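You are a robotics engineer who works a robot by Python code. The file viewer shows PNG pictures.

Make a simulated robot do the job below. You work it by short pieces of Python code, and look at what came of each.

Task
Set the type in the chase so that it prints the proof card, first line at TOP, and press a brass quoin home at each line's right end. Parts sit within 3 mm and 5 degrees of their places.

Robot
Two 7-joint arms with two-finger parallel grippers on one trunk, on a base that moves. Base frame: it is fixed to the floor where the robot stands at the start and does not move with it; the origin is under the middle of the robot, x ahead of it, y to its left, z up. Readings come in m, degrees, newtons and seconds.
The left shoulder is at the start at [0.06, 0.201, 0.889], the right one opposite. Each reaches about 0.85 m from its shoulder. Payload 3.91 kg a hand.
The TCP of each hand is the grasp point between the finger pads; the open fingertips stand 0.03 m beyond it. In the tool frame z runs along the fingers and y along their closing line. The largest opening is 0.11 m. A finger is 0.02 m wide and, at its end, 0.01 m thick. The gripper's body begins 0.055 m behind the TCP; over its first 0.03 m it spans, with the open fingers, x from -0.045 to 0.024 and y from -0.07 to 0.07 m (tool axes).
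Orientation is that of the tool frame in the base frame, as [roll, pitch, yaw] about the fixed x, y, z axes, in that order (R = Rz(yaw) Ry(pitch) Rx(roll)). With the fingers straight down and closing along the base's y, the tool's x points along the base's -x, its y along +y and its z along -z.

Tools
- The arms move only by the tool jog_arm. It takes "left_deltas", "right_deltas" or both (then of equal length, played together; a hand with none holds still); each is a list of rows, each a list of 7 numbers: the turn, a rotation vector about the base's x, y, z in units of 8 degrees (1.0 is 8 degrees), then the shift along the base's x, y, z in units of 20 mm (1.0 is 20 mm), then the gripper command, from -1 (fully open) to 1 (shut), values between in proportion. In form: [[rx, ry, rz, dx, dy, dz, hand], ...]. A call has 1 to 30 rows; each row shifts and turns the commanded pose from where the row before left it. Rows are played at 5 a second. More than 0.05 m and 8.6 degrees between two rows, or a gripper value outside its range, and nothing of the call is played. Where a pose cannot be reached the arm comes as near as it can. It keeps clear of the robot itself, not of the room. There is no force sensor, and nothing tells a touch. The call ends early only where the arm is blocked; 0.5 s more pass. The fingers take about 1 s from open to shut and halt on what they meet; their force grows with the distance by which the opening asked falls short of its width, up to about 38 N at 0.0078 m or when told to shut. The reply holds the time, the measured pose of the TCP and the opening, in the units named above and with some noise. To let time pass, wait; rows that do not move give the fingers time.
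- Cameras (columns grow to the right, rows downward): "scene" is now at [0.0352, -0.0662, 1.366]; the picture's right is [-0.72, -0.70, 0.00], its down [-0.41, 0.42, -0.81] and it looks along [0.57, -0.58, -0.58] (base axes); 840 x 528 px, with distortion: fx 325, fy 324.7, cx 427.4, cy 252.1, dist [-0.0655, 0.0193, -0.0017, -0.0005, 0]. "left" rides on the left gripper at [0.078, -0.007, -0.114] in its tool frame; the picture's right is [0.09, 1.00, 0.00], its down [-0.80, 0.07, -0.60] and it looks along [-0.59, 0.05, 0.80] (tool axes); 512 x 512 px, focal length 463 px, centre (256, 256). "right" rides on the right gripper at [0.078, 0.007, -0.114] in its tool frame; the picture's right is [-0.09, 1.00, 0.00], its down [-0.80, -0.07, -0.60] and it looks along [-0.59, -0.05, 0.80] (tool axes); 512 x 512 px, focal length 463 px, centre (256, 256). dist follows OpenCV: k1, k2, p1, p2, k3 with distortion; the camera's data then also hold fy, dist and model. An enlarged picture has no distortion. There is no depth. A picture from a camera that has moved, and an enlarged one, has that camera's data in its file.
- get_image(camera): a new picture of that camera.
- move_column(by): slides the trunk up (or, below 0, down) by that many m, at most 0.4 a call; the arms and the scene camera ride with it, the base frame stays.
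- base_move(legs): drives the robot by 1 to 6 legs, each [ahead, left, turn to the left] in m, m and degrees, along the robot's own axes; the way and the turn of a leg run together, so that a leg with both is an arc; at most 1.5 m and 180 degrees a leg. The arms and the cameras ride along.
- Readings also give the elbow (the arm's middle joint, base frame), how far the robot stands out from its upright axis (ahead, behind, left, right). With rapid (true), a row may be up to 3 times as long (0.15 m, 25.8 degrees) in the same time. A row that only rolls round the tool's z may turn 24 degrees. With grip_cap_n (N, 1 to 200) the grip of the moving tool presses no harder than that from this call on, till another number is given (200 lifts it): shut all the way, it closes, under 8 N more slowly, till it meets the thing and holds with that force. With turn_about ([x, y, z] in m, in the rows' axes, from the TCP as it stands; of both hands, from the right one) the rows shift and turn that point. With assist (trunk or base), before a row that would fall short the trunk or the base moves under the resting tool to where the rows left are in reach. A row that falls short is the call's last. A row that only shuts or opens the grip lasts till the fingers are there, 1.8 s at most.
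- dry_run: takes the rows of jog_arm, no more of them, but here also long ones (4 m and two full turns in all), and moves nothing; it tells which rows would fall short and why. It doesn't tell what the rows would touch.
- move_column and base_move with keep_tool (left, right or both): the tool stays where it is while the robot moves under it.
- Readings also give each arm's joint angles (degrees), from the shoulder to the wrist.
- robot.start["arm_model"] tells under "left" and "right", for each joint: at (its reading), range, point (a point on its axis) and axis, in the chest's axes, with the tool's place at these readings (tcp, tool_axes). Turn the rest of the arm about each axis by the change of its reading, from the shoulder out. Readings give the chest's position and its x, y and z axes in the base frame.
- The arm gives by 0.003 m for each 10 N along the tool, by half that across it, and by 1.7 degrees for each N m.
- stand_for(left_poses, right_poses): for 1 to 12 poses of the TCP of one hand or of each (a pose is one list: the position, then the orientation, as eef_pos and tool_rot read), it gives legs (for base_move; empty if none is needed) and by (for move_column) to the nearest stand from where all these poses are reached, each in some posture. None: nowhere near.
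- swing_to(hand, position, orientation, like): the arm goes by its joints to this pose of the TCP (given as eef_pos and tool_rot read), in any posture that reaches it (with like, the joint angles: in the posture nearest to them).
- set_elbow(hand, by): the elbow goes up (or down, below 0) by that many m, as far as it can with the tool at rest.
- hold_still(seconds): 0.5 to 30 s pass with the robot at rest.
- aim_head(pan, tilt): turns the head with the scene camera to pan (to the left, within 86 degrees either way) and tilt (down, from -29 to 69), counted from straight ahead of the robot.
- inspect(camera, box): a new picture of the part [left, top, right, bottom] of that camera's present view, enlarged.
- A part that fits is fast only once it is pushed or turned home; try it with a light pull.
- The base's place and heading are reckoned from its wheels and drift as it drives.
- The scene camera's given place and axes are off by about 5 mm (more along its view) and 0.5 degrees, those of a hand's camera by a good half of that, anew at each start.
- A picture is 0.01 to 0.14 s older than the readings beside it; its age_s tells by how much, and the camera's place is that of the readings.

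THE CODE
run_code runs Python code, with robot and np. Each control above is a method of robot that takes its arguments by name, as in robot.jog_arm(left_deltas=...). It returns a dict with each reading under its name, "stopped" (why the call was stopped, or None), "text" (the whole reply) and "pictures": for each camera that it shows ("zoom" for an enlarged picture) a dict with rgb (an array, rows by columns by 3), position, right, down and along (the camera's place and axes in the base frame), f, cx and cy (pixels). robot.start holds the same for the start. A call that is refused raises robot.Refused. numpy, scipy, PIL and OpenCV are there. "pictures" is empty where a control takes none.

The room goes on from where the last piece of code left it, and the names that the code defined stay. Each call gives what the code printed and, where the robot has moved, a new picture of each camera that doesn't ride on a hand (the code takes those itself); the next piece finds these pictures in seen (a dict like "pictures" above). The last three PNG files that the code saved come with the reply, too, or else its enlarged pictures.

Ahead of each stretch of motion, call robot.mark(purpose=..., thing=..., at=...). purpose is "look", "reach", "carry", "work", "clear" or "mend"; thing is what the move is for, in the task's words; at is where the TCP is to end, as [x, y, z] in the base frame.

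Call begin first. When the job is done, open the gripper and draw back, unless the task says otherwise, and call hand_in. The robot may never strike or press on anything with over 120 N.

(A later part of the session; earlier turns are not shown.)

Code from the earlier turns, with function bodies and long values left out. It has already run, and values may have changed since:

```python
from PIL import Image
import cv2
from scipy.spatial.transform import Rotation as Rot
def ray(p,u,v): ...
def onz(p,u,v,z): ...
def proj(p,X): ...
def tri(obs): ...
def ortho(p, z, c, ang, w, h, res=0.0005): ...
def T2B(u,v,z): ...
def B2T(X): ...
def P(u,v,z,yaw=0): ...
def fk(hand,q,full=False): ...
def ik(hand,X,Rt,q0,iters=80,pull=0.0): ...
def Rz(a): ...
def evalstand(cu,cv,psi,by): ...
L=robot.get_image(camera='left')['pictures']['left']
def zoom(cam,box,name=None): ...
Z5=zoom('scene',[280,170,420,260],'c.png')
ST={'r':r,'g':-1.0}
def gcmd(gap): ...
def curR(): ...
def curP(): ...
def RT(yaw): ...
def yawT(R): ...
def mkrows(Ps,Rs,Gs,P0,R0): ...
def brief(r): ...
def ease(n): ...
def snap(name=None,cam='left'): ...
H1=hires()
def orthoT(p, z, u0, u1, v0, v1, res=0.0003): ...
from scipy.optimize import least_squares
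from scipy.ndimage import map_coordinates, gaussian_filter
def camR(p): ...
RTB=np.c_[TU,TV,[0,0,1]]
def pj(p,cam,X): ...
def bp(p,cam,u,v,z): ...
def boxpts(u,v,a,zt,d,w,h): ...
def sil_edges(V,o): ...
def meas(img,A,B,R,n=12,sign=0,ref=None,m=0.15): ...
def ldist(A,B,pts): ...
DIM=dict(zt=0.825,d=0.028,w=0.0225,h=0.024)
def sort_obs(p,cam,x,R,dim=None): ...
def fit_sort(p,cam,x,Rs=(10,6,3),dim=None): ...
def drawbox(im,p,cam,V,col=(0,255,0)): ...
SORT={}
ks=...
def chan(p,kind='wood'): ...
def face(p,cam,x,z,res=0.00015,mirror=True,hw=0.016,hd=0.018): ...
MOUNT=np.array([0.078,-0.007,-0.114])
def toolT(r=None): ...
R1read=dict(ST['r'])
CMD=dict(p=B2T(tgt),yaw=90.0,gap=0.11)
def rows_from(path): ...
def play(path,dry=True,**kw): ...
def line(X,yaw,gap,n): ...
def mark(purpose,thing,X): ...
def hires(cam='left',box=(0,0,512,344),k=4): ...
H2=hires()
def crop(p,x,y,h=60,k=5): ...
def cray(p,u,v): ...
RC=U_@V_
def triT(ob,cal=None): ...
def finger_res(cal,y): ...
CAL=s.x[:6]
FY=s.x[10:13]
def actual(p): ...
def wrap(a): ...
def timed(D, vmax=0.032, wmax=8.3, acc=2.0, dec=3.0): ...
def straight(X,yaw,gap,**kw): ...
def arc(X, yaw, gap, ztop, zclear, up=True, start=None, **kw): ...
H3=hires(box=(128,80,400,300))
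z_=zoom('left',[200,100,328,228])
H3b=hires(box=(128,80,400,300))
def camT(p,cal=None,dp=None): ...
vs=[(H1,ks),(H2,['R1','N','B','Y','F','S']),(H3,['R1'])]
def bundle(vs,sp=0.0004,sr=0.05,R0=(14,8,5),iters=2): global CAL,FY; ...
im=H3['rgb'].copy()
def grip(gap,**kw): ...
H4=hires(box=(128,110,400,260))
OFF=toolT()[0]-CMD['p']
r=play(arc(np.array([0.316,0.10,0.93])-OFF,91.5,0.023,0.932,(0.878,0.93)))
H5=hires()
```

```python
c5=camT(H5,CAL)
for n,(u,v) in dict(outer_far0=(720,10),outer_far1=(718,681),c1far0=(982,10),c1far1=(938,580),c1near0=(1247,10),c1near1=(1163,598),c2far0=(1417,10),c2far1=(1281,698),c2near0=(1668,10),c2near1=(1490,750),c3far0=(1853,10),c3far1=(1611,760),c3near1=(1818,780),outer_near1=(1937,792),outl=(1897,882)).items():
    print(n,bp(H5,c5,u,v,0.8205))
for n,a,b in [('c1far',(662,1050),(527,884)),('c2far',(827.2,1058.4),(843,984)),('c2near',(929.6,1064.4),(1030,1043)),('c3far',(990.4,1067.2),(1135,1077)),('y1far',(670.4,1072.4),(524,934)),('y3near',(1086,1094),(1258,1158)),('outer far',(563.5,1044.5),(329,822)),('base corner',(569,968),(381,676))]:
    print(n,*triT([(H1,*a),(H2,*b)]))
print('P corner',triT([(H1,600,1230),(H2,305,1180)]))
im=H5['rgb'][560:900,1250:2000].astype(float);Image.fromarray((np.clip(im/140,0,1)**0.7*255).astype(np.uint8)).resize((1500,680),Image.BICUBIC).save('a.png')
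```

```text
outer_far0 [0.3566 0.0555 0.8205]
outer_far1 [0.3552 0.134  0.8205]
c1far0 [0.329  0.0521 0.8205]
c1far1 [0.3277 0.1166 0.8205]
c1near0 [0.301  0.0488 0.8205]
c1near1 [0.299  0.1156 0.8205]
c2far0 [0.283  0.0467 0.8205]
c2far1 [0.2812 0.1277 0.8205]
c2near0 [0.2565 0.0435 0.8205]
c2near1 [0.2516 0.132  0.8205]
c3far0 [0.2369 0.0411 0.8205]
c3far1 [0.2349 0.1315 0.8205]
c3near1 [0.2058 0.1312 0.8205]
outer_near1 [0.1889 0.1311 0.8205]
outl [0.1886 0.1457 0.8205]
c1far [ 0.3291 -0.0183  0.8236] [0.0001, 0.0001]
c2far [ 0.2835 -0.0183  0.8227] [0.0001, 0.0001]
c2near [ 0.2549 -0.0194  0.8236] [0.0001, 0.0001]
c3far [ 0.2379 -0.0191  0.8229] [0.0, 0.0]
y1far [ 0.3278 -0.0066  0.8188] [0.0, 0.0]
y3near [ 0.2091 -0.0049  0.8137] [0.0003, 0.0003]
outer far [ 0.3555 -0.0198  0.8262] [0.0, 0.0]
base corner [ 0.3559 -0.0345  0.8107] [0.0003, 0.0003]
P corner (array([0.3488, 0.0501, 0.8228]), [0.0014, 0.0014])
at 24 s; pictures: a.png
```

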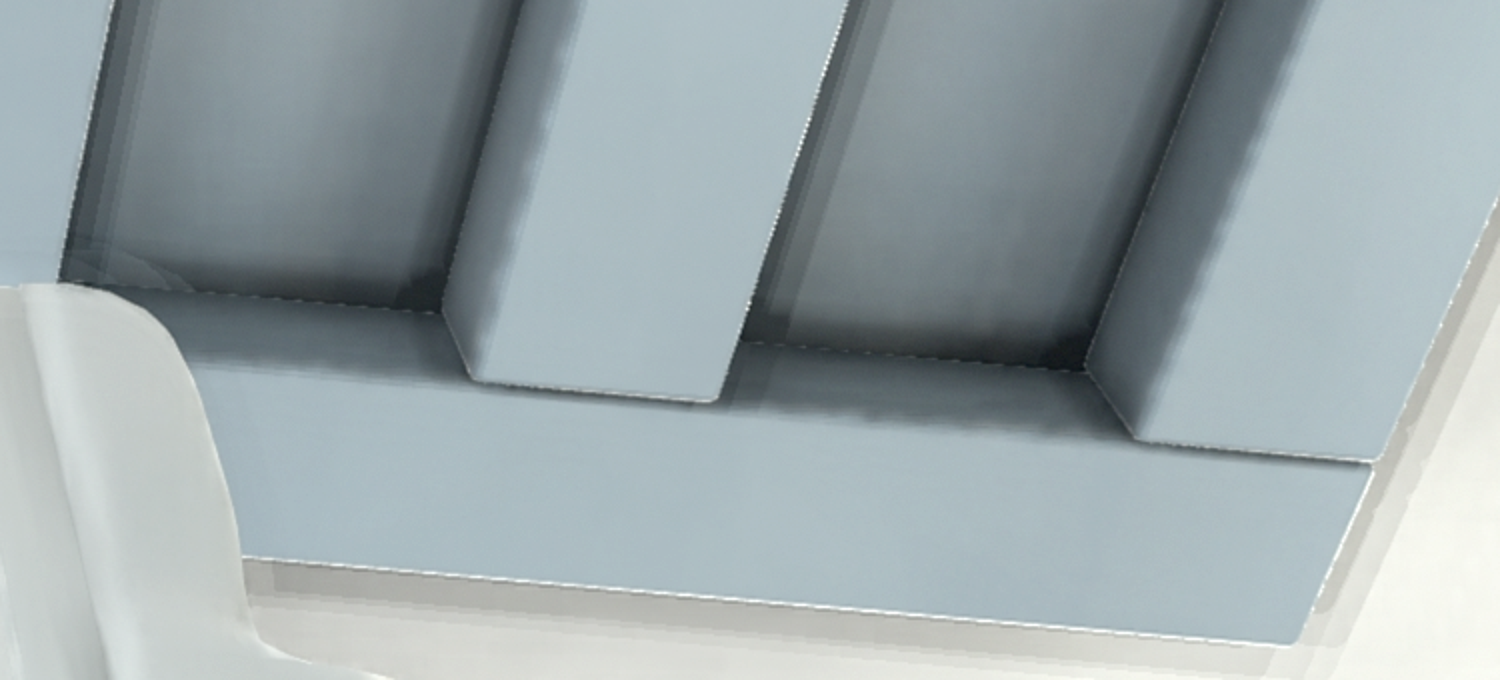

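```python
CH=dict(u0=0.2692,v0=-0.018,yaw=1.2,zr=0.822,zf=0.812,cw=0.029,pitch=0.046,Lc=0.149,tb=0.0275,bb=0.017,sb=0.0145,yl=0.014)
def C2T(a,b,z,ch=None):
    ch=ch or CH;c,s=np.cos(np.radians(ch['yaw'])),np.sin(np.radians(ch['yaw']))
    return np.array([ch['u0']+c*a-s*b,ch['v0']+s*a+c*b,z])
def T2C(X,ch=None):
    ch=ch or CH;c,s=np.cos(np.radians(ch['yaw'])),np.sin(np.radians(ch['yaw']));du,dv=X[0]-ch['u0'],X[1]-ch['v0']
    return np.array([c*du+s*dv,-s*du+c*dv,X[2]])
def aval(n,ch):
    P_,h=ch['pitch'],ch['cw']/2
    return {'of':P_+h+ch['tb'],'1f':P_+h,'1n':P_-h,'2f':h,'2n':-h,'3f':-P_+h,'3n':-P_-h,'on':-P_-h-ch['bb']}[n]
def cline(n,b0,b1,ch):
    if n=='lo': return np.array([C2T(b0,ch['Lc']+ch['sb'],ch['zr'],ch),C2T(b1,ch['Lc']+ch['sb'],ch['zr'],ch)])
    a=aval(n,ch);return np.array([C2T(a,b0,ch['zr'],ch),C2T(a,b1,ch['zr'],ch)])
def lmeas(p,cam,n,b0,b1,R,ch=None,npts=16):
    ch=ch or CH
    Pp=pj(p,cam,cline(n,b0,b1,ch))
    if n=='lo': ref=pj(p,cam,C2T(0,0.3,ch['zr'],ch))[0]
    else:
        sg={'of':1,'on':-1}.get(n,1 if n[1]=='f' else -1)
        ref=pj(p,cam,C2T(aval(n,ch)+0.01*sg,(b0+b1)/2,ch['zr'],ch))[0]
    return meas(chan(p,'grey'),Pp[0],Pp[1],R,n=npts,sign=1,ref=ref,m=0.02)
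LO=[(H5,'of',0.075,0.145),(H5,'1f',0.072,0.13),(H5,'2f',0.07,0.14),(H5,'3f',0.065,0.145),(H5,'on',0.125,0.16),(H5,'lo',-0.07,-0.01),
    (H1,'of',0.0,0.05),(H1,'on',0,0.07),(H1,'1n',0.02,0.08),(H1,'2n',0.02,0.08),(H1,'3f',0.02,0.08),
    (H2,'of',0.0,0.06),(H2,'2f',0.016,0.04),(H2,'3f',0.016,0.05)]
PO=[(H5,'2n','L','zr',1489,751),(H5,'2n','L','zf',1471.5,716),(H5,'3n','L','zr',1817.5,780),(H5,'3n','L','zf',1793,744.5),(H5,'3f','L','zr',1609.5,761.5),(H5,'on','L','zr',1938,792),(H5,'of','L','zr',718,681),
    (H1,'1f','R','zr',662,1050),(H1,'2f','R','zr',827.2,1058.4),(H1,'2n','R','zr',929.6,1064.4),(H1,'3f','R','zr',990.4,1067.2),(H1,'3n','R','zr',1092.8,1072.8),(H1,'1n','R','zr',766.4,1055.2),
    (H2,'1f','R','zr',527,886),(H2,'2f','R','zr',844,984),(H2,'2n','R','zr',1031,1043),(H2,'3f','R','zr',1136,1076),(H2,'of','R','zr',329,822),
    (H2,'2n','Y','zf',991,1077),(H2,'3n','Y','zf',1257,1159),(H2,'1f','Y','zf',523,934),(H1,'1f','Y','zf',670.4,1072.4),(H1,'3n','Y','zf',1086,1094)]
keys=list(CH);pv=[H1,H2,H5]
def vi(p): return [i for i,q in enumerate(pv) if q is p][0]
dpv=np.zeros((3,6))
for R in (14,7,4):
    M=[(p,n,b0,b1,lmeas(p,camT(p,CAL,dpv[vi(p)]),n,b0,b1,R)) for p,n,b0,b1 in LO]
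    def g(y):
        ch=dict(zip(keys,y[:12]));dp=y[12:].reshape(3,6);cams=[camT(p,CAL,dp[i]) for i,p in enumerate(pv)];o=[]
        for p,n,b0,b1,pts in M:
            Pp=pj(p,cams[vi(p)],cline(n,b0,b1,ch));o.append(ldist(Pp[0],Pp[1],pts)/2)
        for p,n,e,zz,u,v in PO:
            o.append((pj(p,cams[vi(p)],C2T(aval(n,ch),{'L':ch['Lc'],'R':0,'Y':ch['yl']}[e],ch[zz],ch))[0]-[u,v])/1.5)
        return np.concatenate(o+[dp[:,:3].ravel()/0.0004,dp[:,3:].ravel()/np.radians(0.06)])
    s=least_squares(g,np.r_[[CH[k] for k in keys],dpv.ravel()],loss='soft_l1',x_scale='jac')
    CH=dict(zip(keys,map(float,s.x[:12])));dpv=s.x[12:].reshape(3,6)
print({k:round(v,5) for k,v in CH.items()});print((dpv[:,:3]*1000).round(2),np.degrees(dpv[:,3:]).round(2))
for p,n,b0,b1,pts in M:
    Pp=pj(p,camT(p,CAL,dpv[vi(p)]),cline(n,b0,b1,CH));d=ldist(Pp[0],Pp[1],pts);print(vi(p),n,len(d),np.median(d).round(2),d.std().round(2))
print((s.fun[-18-2*len(PO):-18]*1.5).round(1))
Image.fromarray(H5['rgb'][540:980,820:1280]).save('a.png')
```

```text
{'u0': 0.26949, 'v0': -0.01974, 'yaw': 1.05399, 'zr': 0.82433, 'zf': 0.81415, 'cw': 0.0285, 'pitch': 0.04541, 'Lc': 0.15007, 'tb': 0.02706, 'bb': 0.01818, 'sb': 0.01455, 'yl': 0.01568}
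[[ 0.13 -0.06  0.01]
 [ 0.34  0.06  0.11]
 [-1.17 -0.01 -0.12]] [[-0.01 -0.01  0.01]
 [-0.   -0.02 -0.02]
 [-0.05 -0.05 -0.03]]
2 of 16 -0.03 0.27
2 1f 16 -0.24 0.24
2 2f 16 0.4 0.19
2 3f 16 0.78 0.07
2 on 16 -0.76 0.25
2 lo 16 -0.01 0.1
0 of 12 0.18 0.95
0 on 15 2.64 1.7
0 1n 16 0.64 0.32
0 2n 16 -0.07 0.25
0 3f 16 -1.48 0.27
1 of 15 0.07 0.5
1 2f 16 -0.16 0.08
1 3f 16 -0.6 0.1
[-3.5 -0.5 -1.1 -1.  -0.2  0.4 -1.1 -0.2  0.4  0.2 10.1  0.1  1.5  0.6 -0.1  0.4 -0.8  0.3 -0.7 -0.5 -0.9 -0.2 -1.6 -0.7 -1.1  0.4  2.7 -0.   1.9  0.8  1.2
 -0.   2.7  0.2  0.   1.3  3.1  1.6  2.   0.7 -2.4 -0.5 -0.4  0.2 -0.8 -0.6]
at 24 s; pictures: a.png
```

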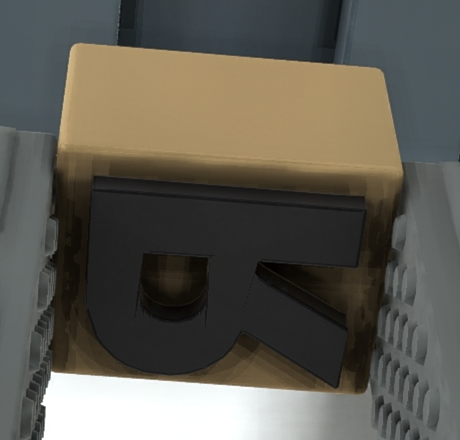

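```python
FLIP=np.diag([1.,-1,-1])
def camTool():
    # camera in an upright tool frame: X = tool x, Y = -tool y, Z = -tool z
    return FLIP@(MOUNT+RC@CAL[:3]),FLIP@RC@Rot.from_rotvec(CAL[3:]).as_matrix()
def held(p,x0=(0,0,-0.0204,0),dim=None,show=None,Rs=(22,10,5,3)):
    dm=dim or DIM;cam=camTool();x=np.array(x0,float)
    def V_(y): return boxpts(y[0],y[1],y[3],y[2],dm['w'],dm['d'],dm['h'])
    # corners 0,3 (top) and 4,7 (bottom) face the camera
    def segs(y):
        V=V_(y);return [(V[4],V[7],1),(V[4],V[4]+(V[0]-V[4])*0.62,1),(V[7],V[7]+(V[3]-V[7])*0.62,1),(V[1],V[2],0)]
    for R in Rs:
        M=[];ctr=pj(p,cam,V_(x).mean(0))[0]
        for A,B,sg in segs(x):
            Pp=pj(p,cam,[A,B]);M.append(meas(chan_rb(p),Pp[0],Pp[1],R,n=12,sign=1,ref=ctr,m=0.12))
        def f(y):
            o=[]
            for (A,B,sg),pts in zip(segs(y),M):
                Pp=pj(p,cam,[A,B]);o.append(ldist(Pp[0],Pp[1],pts))
            return np.concatenate(o+[[(y[2]-x0[2])/0.001,y[3]/1.0]])
        s=least_squares(f,x,loss='cauchy',f_scale=max(0.8,R/4),x_scale=[1e-3,1e-3,1e-3,1]);x=s.x
    if show is not None: drawbox(show,p,cam,V_(x))
    return x,float(np.median(np.abs(s.fun))),[len(m) for m in M]
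def chan_rb(p):
    if '_rb' not in p:
        im=p['rgb'].astype(np.float32)/100;p['_rb']=gaussian_filter(im[...,0]-im[...,2],0.9)
    return p['_rb']
hx,e,n=held(H5);print(hx*[1000,1000,1000,1],e,n)
def place_tcp(line_,b,hx,zbot,yaw=None):
    yaw=90+CH['yaw']-hx[3] if yaw is None else yaw
    X=C2T((2-line_)*CH['pitch'],b,zbot+DIM['h'])
    return X-Rz(yaw+180)@hx[:3],yaw
X,yw=place_tcp(1,CH['Lc']-0.011-0.001,hx,CH['zr']+0.006);print(X,yw)
OFF=toolT()[0]-CMD['p']
r=play(straight(X-OFF-[dpv[2,0],0,0],yw,0.023,vmax=0.022));brief(r)
H6=hires();im=H6['rgb'].copy();print(held(H6,show=im));Image.fromarray(im).resize((1536,1032),Image.LANCZOS).save('a.png')
```

```text
[  0.5047   0.1536 -20.8565  -0.1279] 0.07136049195448502 [12, 12, 12, 12]
[0.3122 0.1196 0.8712] 91.1819052483562
t 25.5 stop None T [0.3127 0.1208 0.8716] yaw 91.3 rot [179.9, 0.1, -159.6] gap 0.0271 
  q [16.8, 34.6, -29.2, 83.9, 0.9, 52.0, 72.2] elb [0.08  0.041 1.269] chest z 1.0267
(array([ 0.0006,  0.0002, -0.0207, -0.0783]), 0.13625363001251312, [12, 12, 12, 12])
at 26 s; pictures: scene, a.png
```

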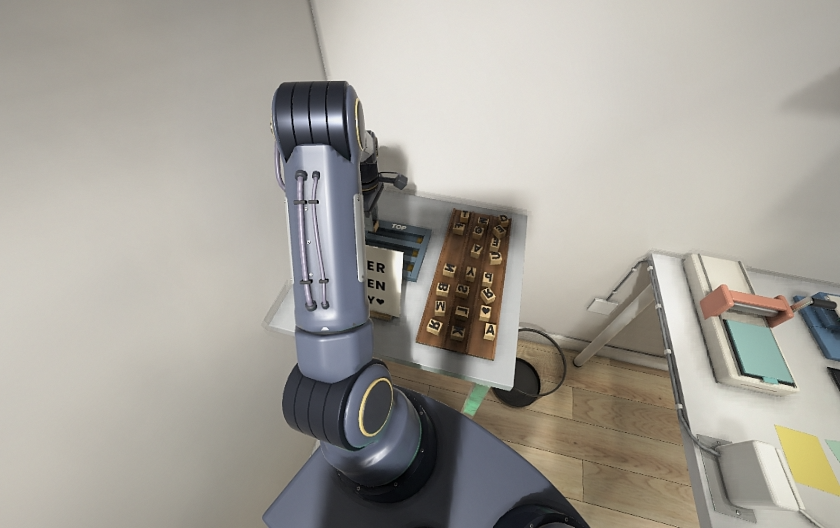

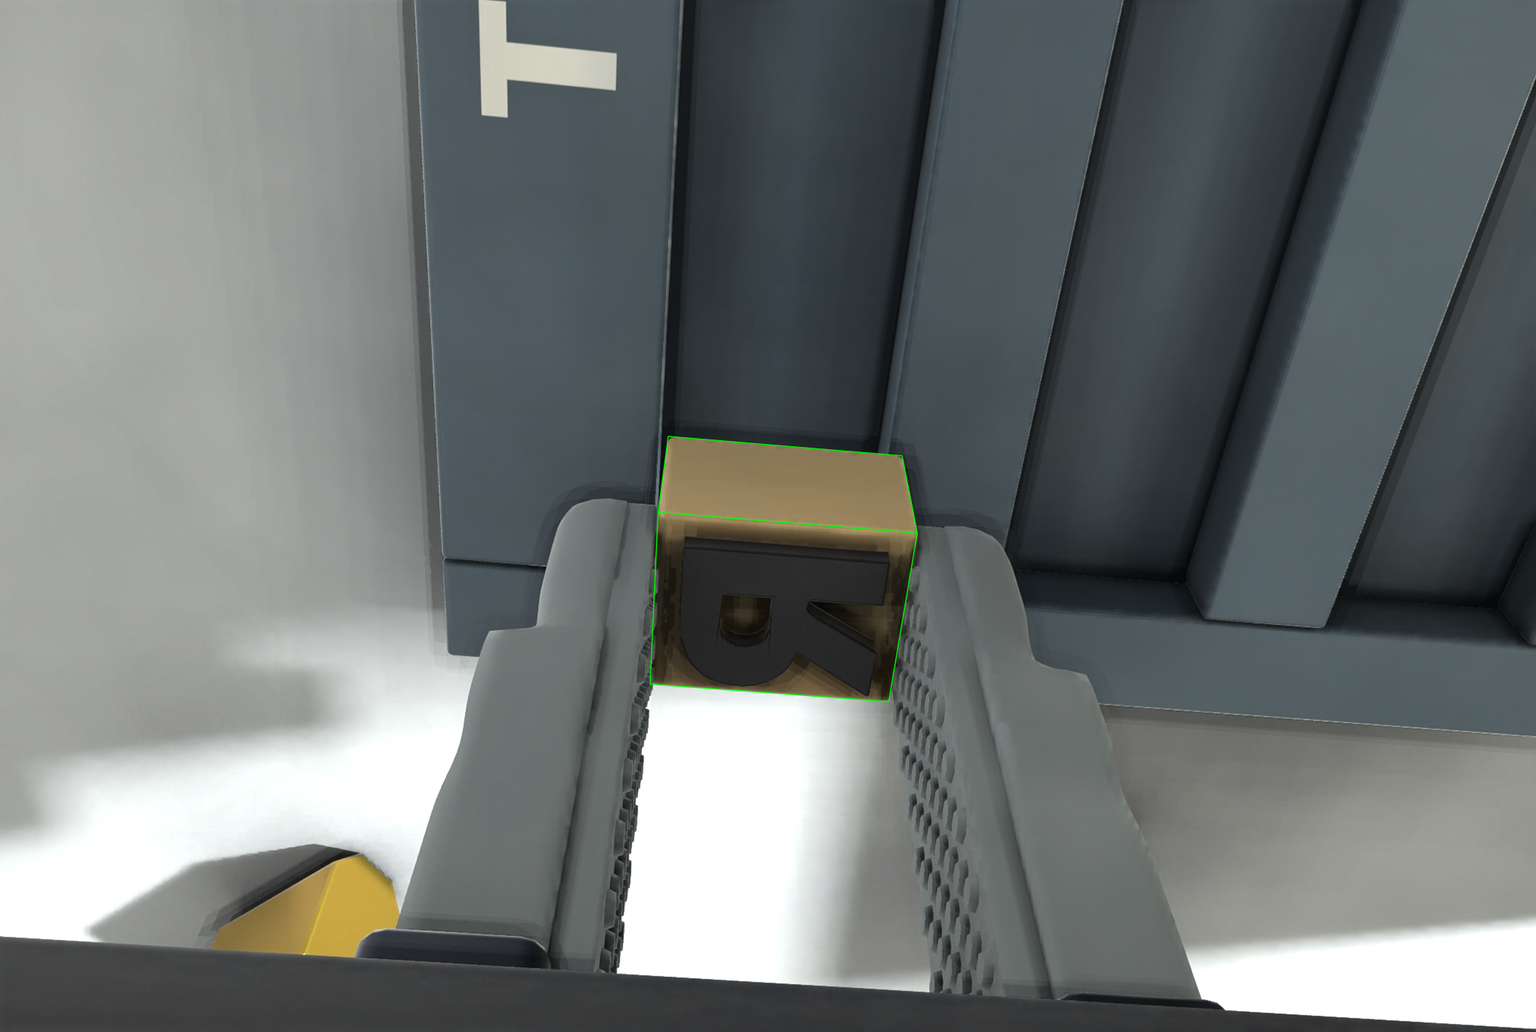

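```python
def gam(im,top=140): return (np.clip(im.astype(float)/top,0,1)**0.7*255).astype(np.uint8)
def cropg(p,x,y,h=40,k=5,top=140):
    q=dict(rgb=gam(p['rgb'],top));return crop(q,x,y,h,k)
Image.fromarray(np.vstack([np.hstack([cropg(H6,1595,805),cropg(H6,1770,820),cropg(H6,610,745),cropg(H6,890,545)]),np.hstack([cropg(H6,1200,545),cropg(H6,660,140,top=255),cropg(H5,795,235,top=255),cropg(H5,1480,735)])])).save('a.png')
```

```text
at 26 s; pictures: a.png
```

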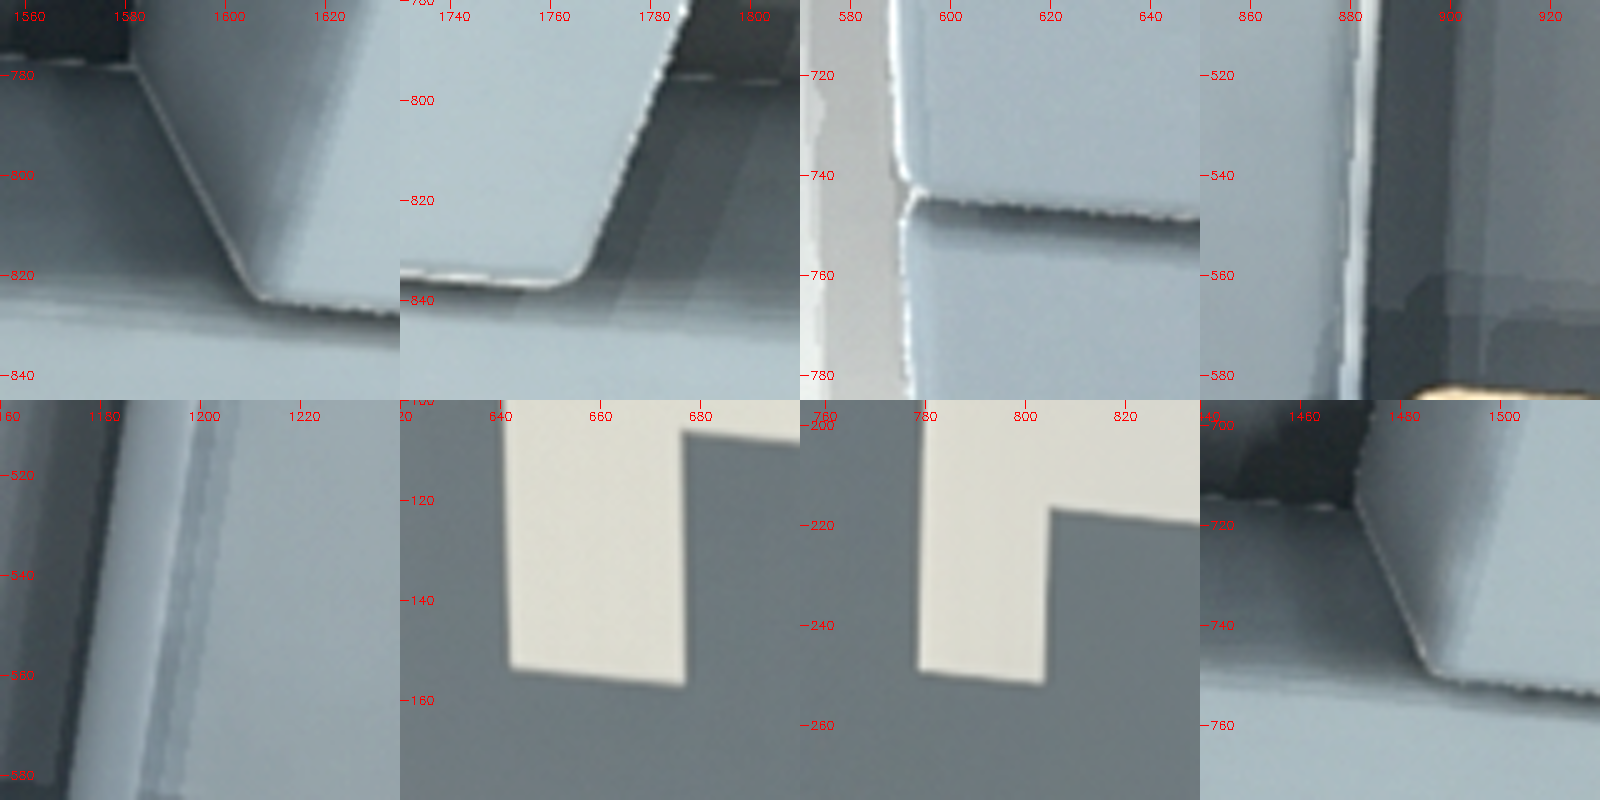

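```python
def cline(n,b0,b1,ch,cam=None):
    if n=='lo': return np.array([C2T(b0,ch['Lc']+ch['sb'],ch['zr'],ch),C2T(b1,ch['Lc']+ch['sb'],ch['zr'],ch)])
    a=aval(n,ch);z=ch['zr']-0.0002
    if n[0] in '123' and cam is not None:
        ca=T2C(cam[0],ch)[0]
        if (n[1]=='f' and ca<a) or (n[1]=='n' and ca>a): z=ch['zf']
    return np.array([C2T(a,b0,z,ch),C2T(a,b1,z,ch)])
def lmeas(p,cam,n,b0,b1,R,ch=None,npts=16):
    ch=ch or CH
    Pp=pj(p,cam,cline(n,b0,b1,ch,cam))
    if n=='lo': ref=pj(p,cam,C2T(0,0.3,ch['zr'],ch))[0]
    else:
        sg={'of':1,'on':-1}.get(n,1 if n[1]=='f' else -1)
        ref=pj(p,cam,C2T(aval(n,ch)+0.015*sg,(b0+b1)/2,ch['zr'],ch))[0]
    return meas(chan(p,'grey'),Pp[0],Pp[1],R,n=npts,sign=1,ref=ref,m=0.02)
LO=[(H5,'of',0.075,0.145),(H5,'1f',0.072,0.13),(H5,'1n',0.072,0.125),(H5,'2f',0.07,0.14),(H5,'3f',0.065,0.145),(H5,'lo',-0.07,-0.01),
    (H1,'of',0.0,0.05),(H1,'1n',0.02,0.08),(H1,'2n',0.02,0.08),(H1,'3f',0.02,0.08),
    (H2,'of',0.0,0.06),(H2,'2f',0.016,0.04),(H2,'3f',0.016,0.05),
    (H6,'of',0.09,0.145),(H6,'1f',0.09,0.125),(H6,'1n',0.085,0.122),(H6,'2f',0.085,0.138),(H6,'3f',0.09,0.145),(H6,'lo',-0.03,0.0)]
PO=[o for o in PO if o[1]!='on' and not(o[0] is H5 and o[1]=='2n')]+[(H5,'2n','L','zr',1486.5,751.5),(H5,'2n','L','zf',1471,716.3),(H6,'2n','L','zr',1606,825.5),(H6,'2n','L','zf',1581.5,778.5),(H6,'3f','L','zr',1765,840),(H6,'of','L','zr',591,745)]
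TP=[[(H5,778.7,249),(H6,641.8,153.3)],[(H5,803.8,251.7),(H6,676.9,157)],[(H5,804.9,216.3),(H6,676.2,106)]]
pv=[H1,H2,H5,H6];dpv=np.r_[dpv,dpv[2:3]]
for R in (12,6,4):
    M=[(p,n,b0,b1,lmeas(p,camT(p,CAL,dpv[vi(p)]),n,b0,b1,R)) for p,n,b0,b1 in LO]
    def g(y):
        ch=dict(zip(keys,y[:12]));dp=y[12:].reshape(-1,6);cams=[camT(p,CAL,dp[i]) for i,p in enumerate(pv)];o=[]
        for p,n,b0,b1,pts in M:
            Pp=pj(p,cams[vi(p)],cline(n,b0,b1,ch,cams[vi(p)]));o.append(ldist(Pp[0],Pp[1],pts)/2)
        for a,b in TP:
            o.append(pj(b[0],cams[vi(b[0])],bp(a[0],cams[vi(a[0])],a[1],a[2],ch['zr']+0.0001))[0]-b[1:])
        for p,n,e,zz,u,v in PO:
            o.append((pj(p,cams[vi(p)],C2T(aval(n,ch),{'L':ch['Lc'],'R':0,'Y':ch['yl']}[e],ch[zz],ch))[0]-[u,v])/1.5)
        return np.concatenate(o+[[(ch['bb']-0.017)/0.001],dp[:,:3].ravel()/0.0004,dp[:,3:].ravel()/np.radians(0.06)])
    s=least_squares(g,np.r_[[CH[k] for k in keys],dpv.ravel()],loss='soft_l1',x_scale='jac')
    CH=dict(zip(keys,map(float,s.x[:12])));dpv=s.x[12:].reshape(-1,6)
print({k:round(v,5) for k,v in CH.items()});print((dpv[:,:3]*1000).round(2),np.degrees(dpv[:,3:]).round(2))
for p,n,b0,b1,pts in M:
    c=camT(p,CAL,dpv[vi(p)]);Pp=pj(p,c,cline(n,b0,b1,CH,c));d=ldist(Pp[0],Pp[1],pts);print((vi(p),n,float(np.median(d).round(1)),float(d.std().round(1))),end=' ')
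print((s.fun[-25-2*len(PO)-6:-25]*1.5).round(1))
hx,e,n=held(H6)
o,Rt=toolT();Rt=Rot.from_rotvec(dpv[3,3:]).as_matrix()@Rt
ctr=o+dpv[3,:3]+Rt@FLIP@(hx[:3]-[0,0,DIM['h']]);print('bottom centre in chase',T2C(ctr)*1000,'want a',CH['pitch']*1000,'b',(CH['Lc']-0.011)*1000)
```

```text
{'u0': 0.26966, 'v0': -0.01833, 'yaw': 1.00616, 'zr': 0.82234, 'zf': 0.81237, 'cw': 0.02873, 'pitch': 0.04586, 'Lc': 0.15007, 'tb': 0.02728, 'bb': 0.017, 'sb': 0.01467, 'yl': 0.01559}
[[ 0.22 -0.12  0.01]
 [ 0.94  0.13  0.02]
 [-0.25  0.22 -0.04]
 [-0.75 -0.23  0.01]] [[-0.01 -0.04  0.  ]
 [-0.   -0.02 -0.05]
 [-0.    0.01 -0.04]
 [-0.01  0.01  0.01]]
(2, 'of', 0.2, 0.2) (2, '1f', -0.2, 0.2) (2, '1n', 0.1, 0.1) (2, '2f', 0.1, 0.1) (2, '3f', 0.2, 0.1) (2, 'lo', -0.0, 0.1) (0, 'of', -0.5, 1.3) (0, '1n', 0.5, 0.3) (0, '2n', 0.5, 0.2) (0, '3f', -0.5, 0.2) (1, 'of', 0.1, 0.3) (1, '2f', -0.3, 0.0) (1, '3f', -0.6, 0.1) (3, 'of', -0.3, 0.1) (3, '1f', 0.2, 0.1) (3, '1n', -0.1, 0.1) (3, '2f', 0.0, 0.1) (3, '3f', 0.2, 0.0) (3, 'lo', 0.0, 0.2) [ 0.2  0.3  0.3  0.1  0.2  0.  -0.9  0.5 -1.2  0.9  0.1  0.3  1.4  0.6 -0.5  0.2 -0.5  0.3 -0.  -0.4  0.3 -0.1 -0.1 -0.4 -1.2  0.3  2.5 -0.1  2.   0.9  1.2
  0.1  3.1  0.5 -0.1  1.1  3.6  1.7  3.   1.1 -2.7 -0.7 -1.1  0.1  0.7 -0.3 -1.7 -0.9 -0.8 -0.3 -2.8  0.  -2.4 -0.9  1.9 -1.4  0.6 -0.3]
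bottom centre in chase [ 44.8561 137.6226 830.8655] want a 45.85919533597374 b 139.0731044148491
at 26 s; pictures: none, as the robot has not moved
```

```python
FILL={1:CH['Lc'],2:CH['Lc'],3:CH['Lc']}   # each line is empty for b below this
MASKP=np.array([[690,1376],[500,1200],[620,820],[700,690],[760,640],[860,640],[868,555],[1225,580],[1245,680],[1340,690],[1400,850],[1480,890],[1680,1376]],np.int32)
def vis(p,pts):
    k=p['f']/463.4/4;q=(pts-[p['cx'],p['cy']])/k+1024
    return np.array([cv2.pointPolygonTest(MASKP,(float(a),float(b)),False)<0 and b<1220 for a,b in q],bool)
def chan_y(p):
    if '_y' not in p:
        im=p['rgb'].astype(np.float32)/100;p['_y']=gaussian_filter(im[...,0]-im[...,2],0.9)
    return p['_y']
def locate(p,line_,b,show=None,Rs=(18,8,4)):
    dp=np.zeros(6);E=[]
    for ln in (1,2,3):
        for sd in 'fn':
            if ln!=line_ and (sd=='f')!=(ln>line_): continue
            hi=min(FILL[ln]-0.004,b+0.03) if ln!=line_ else b-0.012
            lo=max(0.02,b-0.06)
            if hi-lo>0.004: E.append(('%d%s'%(ln,sd),lo,hi,1.0 if ln==line_ else 0.5))
    if line_==1: E.append(('of',max(0.0,b-0.05),b,0.3))
    def yl_segs(cam):
        S=[]
        if b<0.075:
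            a0=(2-line_)*CH['pitch'];h=CH['cw']/2
            S.append((C2T(a0+h*0.8,CH['yl'],CH['zf']),C2T(a0-h*0.8,CH['yl'],CH['zf']),C2T(a0,0.008,CH['zf'])))
            for sd in 'fn':
                A,B=cline('%d%s'%(line_,sd),0.004,0.0145,CH,cam);S.append((A,B,C2T(a0,0.008,CH['zf'])))
        return S
    for R in Rs:
        cam=camT(p,CAL,dp);M=[]
        for n,lo,hi,w in E:
            pts=lmeas(p,cam,n,lo,hi,R,npts=14)
            if len(pts): pts=pts[vis(p,pts)]
            if len(pts): M.append((cline(n,lo,hi,CH,cam),pts,w))
        for A,B,rf in yl_segs(cam):
            Pp=pj(p,cam,[A,B,rf]);pts=meas(chan_y(p),Pp[0],Pp[1],R,n=10,sign=1,ref=Pp[2],m=0.05)
            if len(pts): pts=pts[vis(p,pts)]
            if len(pts): M.append((np.array([A,B]),pts,0.6))
        if b>0.115 and line_<3:
            a0=(2-line_)*CH['pitch']-0.036
            pts=lmeas(p,cam,'lo',a0,a0-0.03,R,npts=8)
            if len(pts): pts=pts[vis(p,pts)]
            if len(pts): M.append((cline('lo',a0,a0-0.03,CH),pts,0.6))
        def f(y):
            c=camT(p,CAL,y);o=[]
            for L_,pts,w in M:
                Pp=pj(p,c,L_);o.append(w*ldist(Pp[0],Pp[1],pts))
            return np.concatenate(o+[y[:3]/[0.002,0.001,0.0004],y[3:]/np.radians([0.05,0.05,0.15])])
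        s=least_squares(f,dp,loss='cauchy',f_scale=max(0.8,R/4),x_scale=[1e-3]*6);dp=s.x
    if show is not None:
        c=camT(p,CAL,dp)
        for L_,pts,w in M:
            Pp=pj(p,c,L_).astype(int);cv2.line(show,tuple(Pp[0].tolist()),tuple(Pp[1].tolist()),(0,255,255),1)
            for q in pts.astype(int): cv2.circle(show,tuple(q.tolist()),3,(255,0,0),-1)
    return dp,float(np.median(np.abs(s.fun[:-6]))),sum(len(m[1]) for m in M)
def gauge(line_,b,name='a.png',x0=(0,0,-0.0206,0)):
    p=hires(box=(96,0,448,260));im=p['rgb'].copy()
    hx,e1,n1=held(p,x0,show=im);dp,e2,n2=locate(p,line_,b,show=im)
    o,Rt=toolT();Rt=Rot.from_rotvec(dp[3:]).as_matrix()@Rt
    c=T2C(o+dp[:3]+Rt@FLIP@(hx[:3]-[0,0,DIM['h']]))
    yaw=wrap(np.degrees(np.arctan2(-Rt[1,0],-Rt[0,0]))+hx[3]-90-CH['yaw'])
    err=np.array([c[0]-(2-line_)*CH['pitch'],c[1]-b,c[2]-CH['zf'],yaw])
    print('  held',(hx*[1e3,1e3,1e3,1]).round(2),'fit %.2f'%e1,n1,'| dp',(dp[:3]*1e3).round(2),'fit %.2f'%e2,n2,'| err a,b,z,yaw',(err*[1e3,1e3,1e3,1]).round(2))
    if name: Image.fromarray(im).resize((880,650),Image.LANCZOS).save(name)
    ST['p']=p;ST['hx']=hx;ST['dp']=dp
    return err,(e1<0.6 and e2<0.7 and n2>=12 and min(n1)>=6)
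def dC(da,db,dz): return Rz(CH['yaw'])@np.array([da,db,dz])
b=CH['Lc']-0.011
err,ok=gauge(1,b)
r=play(straight(CMD['p']+dC(-err[0],-err[1]-0.001,0.012-err[2]),CMD['yaw']-err[3],0.023,vmax=0.005,acc=1,dec=1));brief(r)
err,ok=gauge(1,b)
```

```text
held [  0.58   0.16 -20.73  -0.07] fit 0.15 [12, 12, 12, 12] | dp [-0.77 -0.18 -0.04] fit 0.06 55 | err a,b,z,yaw [-1.02 -1.38 18.43  0.25]
t 26.4 stop None T [0.313  0.1202 0.8652] yaw 91.3 rot [179.9, 0.1, -159.6] gap 0.0271 
  q [17.2, 35.3, -29.1, 83.8, 1.2, 51.4, 72.0] elb [0.081 0.041 1.267] chest z 1.0267
  held [  0.59   0.14 -20.66  -0.07] fit 0.08 [12, 12, 12, 12] | dp [-0.17  0.5   1.05] fit 0.05 56 | err a,b,z,yaw [-0.23 -1.33 13.19  0.25]
at 26 s; pictures: scene, a.png
```

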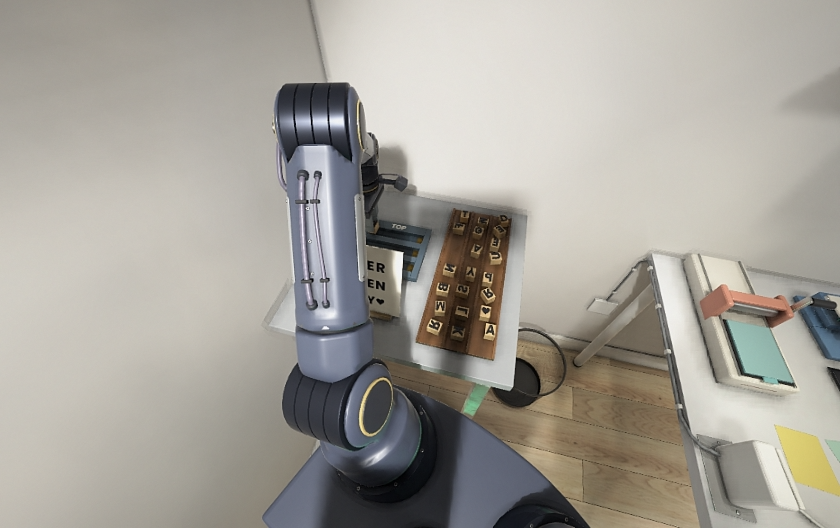

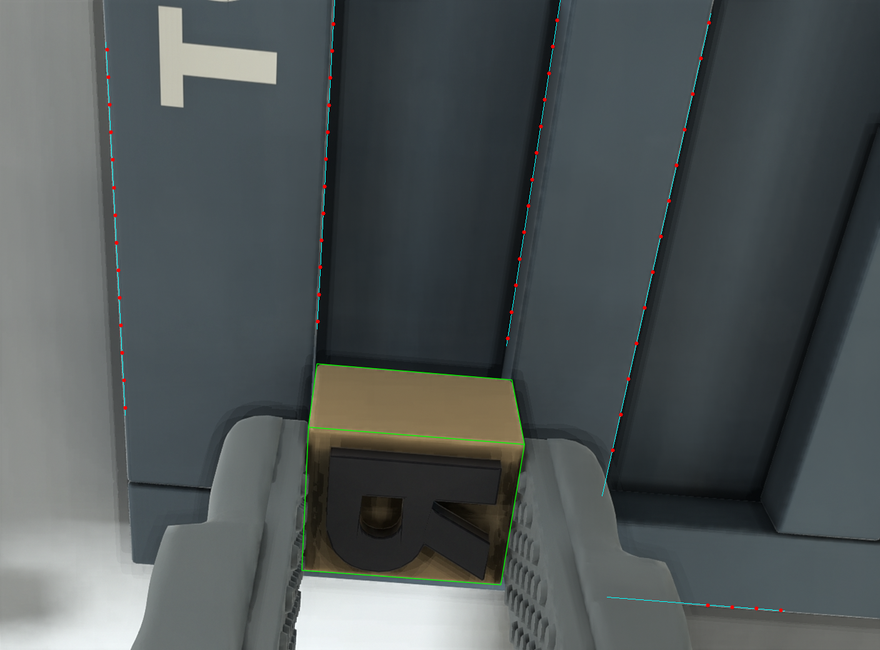

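```python
def seat(err,over=0.0,gapb=0.0011,zend=0.0008):
    p=CMD['p'];y=CMD['yaw']-err[3];g=CMD['gap'];dz=zend-err[2];da=-err[0];db=-err[1]-gapb
    pts=[p+dC(da,db,-0.0008),p+dC(da,db,dz*0.35),p+dC(da,db,dz*0.7),p+dC(da,db,dz),p+dC(da,db+gapb+over,dz)]
    return play([(q,y,g) for q in pts],dry=False)
r=seat(err);brief(r)
err,ok=gauge(1,b)
```

```text
t 27.4 stop None T [0.3122 0.1222 0.8526] yaw 90.8 rot [179.6, -0.1, -160.1] gap 0.0271 
  q [18.2, 36.7, -28.5, 83.9, 1.6, 49.9, 71.0] elb [0.089 0.04  1.26 ] chest z 1.0267
  held [  0.42   0.15 -20.89  -0.06] fit 0.26 [12, 12, 12, 12] | dp [ 0.88  0.12 -0.06] fit 0.11 51 | err a,b,z,yaw [-0.15  0.28 -0.75 -0.19]
at 27 s; pictures: scene, a.png
```

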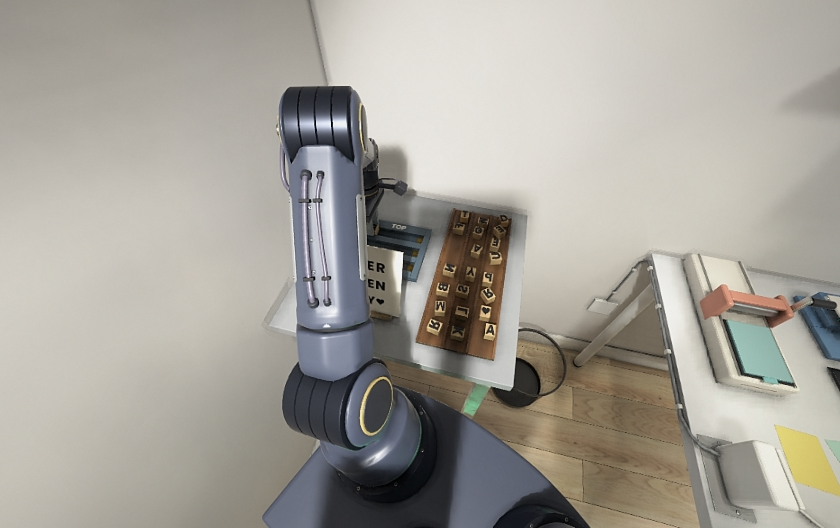

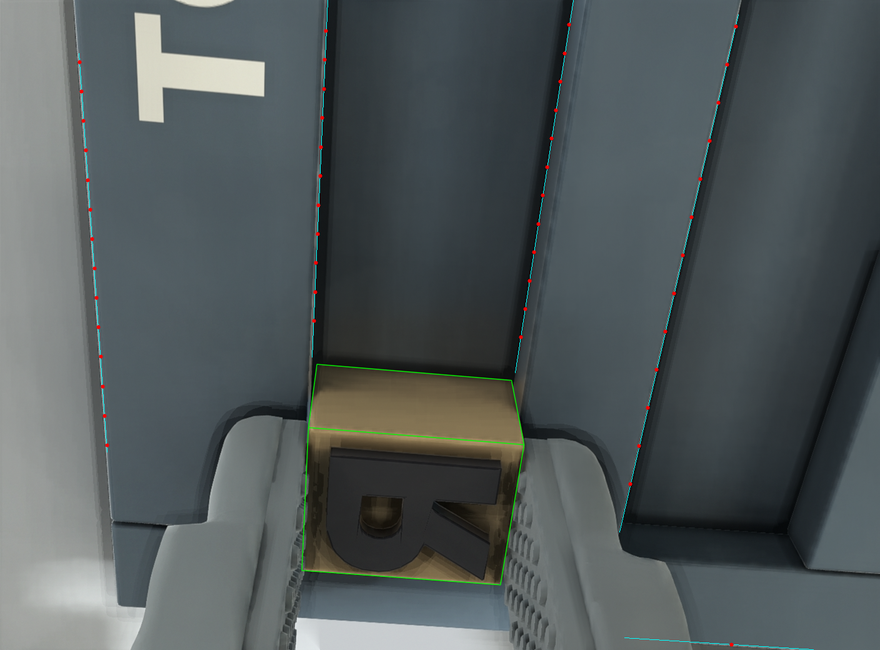

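```python
SA=zoom('scene',[355,195,525,302],'a.png');SB=zoom('scene',[355,265,525,372],'b.png')
Image.fromarray(np.hstack([crop(H1,1510,1100,70,4),crop(H2,1975,1306,70,4)])).save('c.png')
```

```text
at 27 s; pictures: a.png, b.png, c.png
```

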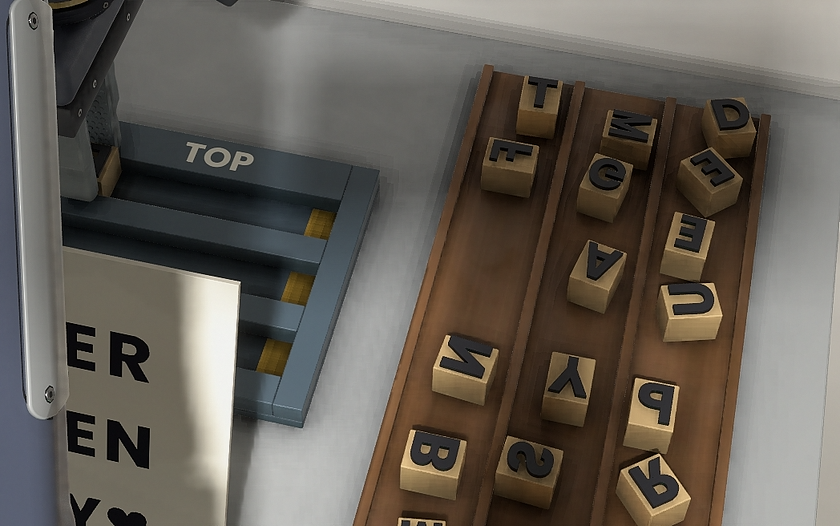

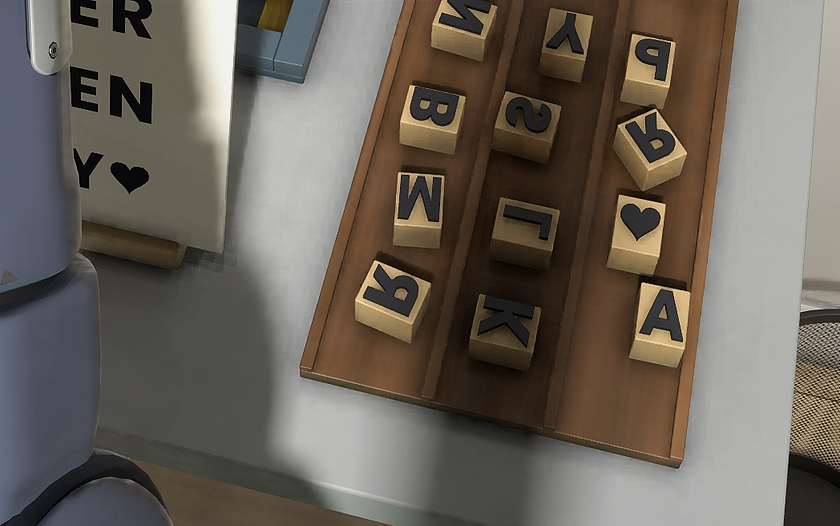

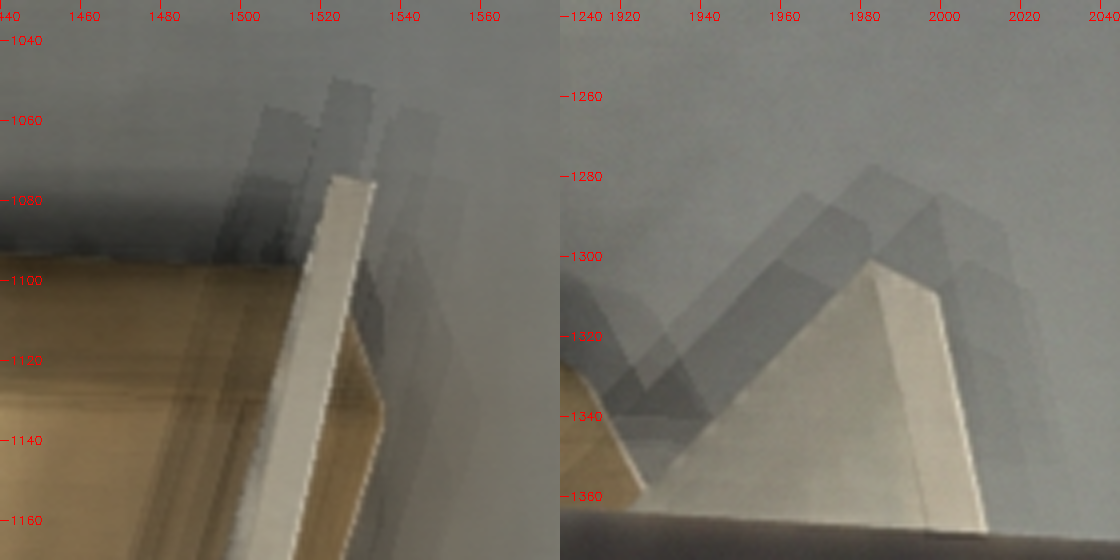

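```python
def camS(p,d):
    R=RTB.T@camR(p);return B2T(p['position'])+d[:3],Rot.from_rotvec(d[3:]).as_matrix()@R
cl=[(SA,'M1',630,127),(SA,'D',731,117),(SA,'U',691,299),(SA,'N',466,356),(SA,'Y',570,377),(SA,'P',654,403),(SB,'A2',661,313),(SB,'K',506,319),(SB,'M2',419,199),(SB,'H',638,222),(SB,'B',433,107)]
def f(d): return np.r_[np.concatenate([pj(p,camS(p,d),[*SORT[k][:2],DIM['zt']+0.001])[0]-[u,v] for p,k,u,v in cl])/1.5,d[:3]/0.005,d[3:]/0.01]
s=least_squares(f,np.zeros(6),x_scale='jac');DS=s.x;print(DS,s.fun.round(1))
for k,p,u,v,a in [('T',SA,541,94,0),('R3',SB,394,288,-105)]:
    c=camS(p,DS);X=bp(p,c,u,v,DIM['zt']+0.001);SORT[k],_,e=fit_sort(p,c,[X[0],X[1],a],(8,5,3));print(k,X,SORT[k],e)
Image.fromarray(np.hstack([face(SA,camS(SA,DS),SORT['T'],DIM['zt']+.001),face(SB,camS(SB,DS),SORT['R3'],DIM['zt']+.001)])).save('a.png')
br=triT([(H1,1533.5,1076),(H2,1999,1310)]);print('card bottom right',br)
def onv(p,c,u,v,vv):
    d=c[1]@cray(p,u,v);return c[0]+d*(vv-c[0][1])/d[1]
print(onv(SB,camS(SB,DS),223,252,br[0][1]))
for vv in (br[0][1],br[0][1]+0.002): print('top right',onv(SA,camS(SA,DS),240,282,vv))
tr=onv(SA,camS(SA,DS),240,282,br[0][1]);print('top edge at left',bp(SA,camS(SA,DS),64,247,tr[2]),'top left',bp(Z5,camS(Z5,DS),186,373,tr[2]))
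# the card's plane as the hand camera saw it, edge-on
c=camT(H1,CAL)
for u,v in [(1533,1076),(1480,1335),(1453,1335)]: print(onv(H1,c,u,v,br[0][1]))
print('q2',bp(Z5,camS(Z5,DS),432,206,0.838),'q3',bp(Z5,camS(Z5,DS),378,398,0.838))
print('wall',bp(Z5,camS(Z5,DS),432,93,0.808),bp(Z5,camS(Z5,DS),258,383,0.808))
for k in SORT: print(k,SORT[k].round(4).tolist(),end='; ')
```

```text
[ 0.0004 -0.0012 -0.0008 -0.0059 -0.0062 -0.0007] [ 0.1  0.3 -0.  -0.9 -0.   0.4  0.3  0.8 -0.1 -0.5 -0.5  0.   0.4 -0.5 -0.6  0.6  0.5 -1.1 -0.2  0.5  0.2  0.2  0.1 -0.2 -0.2 -0.6 -0.6 -0.1]
T [ 0.4286 -0.108   0.8326] [ 0.4287 -0.1079  3.0473] 0.1666844317353975
R3 [ 0.081  -0.1093  0.8326] [  0.0795  -0.1093 -99.1412] 0.11984964584077872
card bottom right (array([ 0.0851, -0.0283,  0.8223]), [0.0003, 0.0003])
[ 0.0813 -0.0283  0.825 ]
top right [ 0.137  -0.0283  0.989 ]
top right [ 0.1421 -0.0263  0.9821]
top edge at left [0.1354 0.045  0.989 ] top left [0.1322 0.1694 0.989 ]
[ 0.0853 -0.0283  0.8228]
[ 0.1219 -0.0283  0.926 ]
[ 0.1285 -0.0283  0.9265]
q2 [0.3737 0.2101 0.838 ] q3 [0.2514 0.1836 0.838 ]
wall [0.4841 0.2634 0.808 ] [0.2673 0.2591 0.808 ]
D [0.4404, -0.2154, -158.8057]; E1 [0.3961, -0.2099, 45.1892]; E2 [0.3462, -0.2045, -3.8115]; U [0.3026, -0.2111, 108.685]; P [0.2337, -0.2017, 1.0568]; R2 [0.1891, -0.209, -139.1203]; H [0.142, -0.2097, 1.5525]; A2 [0.1008, -0.2266, 2.1566]; M1 [0.4159, -0.1616, -90.5399]; G [0.3765, -0.1547, 170.5166]; A1 [0.3134, -0.1609, 169.395]; Y [0.2386, -0.1593, -178.5084]; S [0.1858, -0.1495, 86.7451]; L [0.129, -0.1596, 91.1405]; K [0.0791, -0.1604, -88.9749]; F [0.3777, -0.1012, -89.3414]; R1 [0.2876, -0.1052, 17.3412]; N [0.2364, -0.1072, 85.1111]; B [0.1779, -0.1044, -88.8151]; M2 [0.1284, -0.1096, -170.1716]; T [0.4287, -0.1079, 3.0473]; R3 [0.0795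, -0.1093, -99.1412];
at 27 s; pictures: a.png
```

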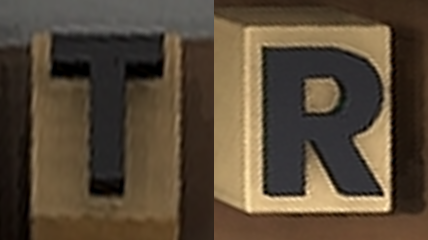

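```python
SC=zoom('scene',[510,270,690,383],'a.png')
Image.fromarray(L['rgb'][60:330,60:450]).resize((1365,945),Image.BICUBIC).save('b.png')
SD=zoom('scene',[400,140,580,253],'c.png')
```

```text
at 27 s; pictures: a.png, b.png, c.png
```

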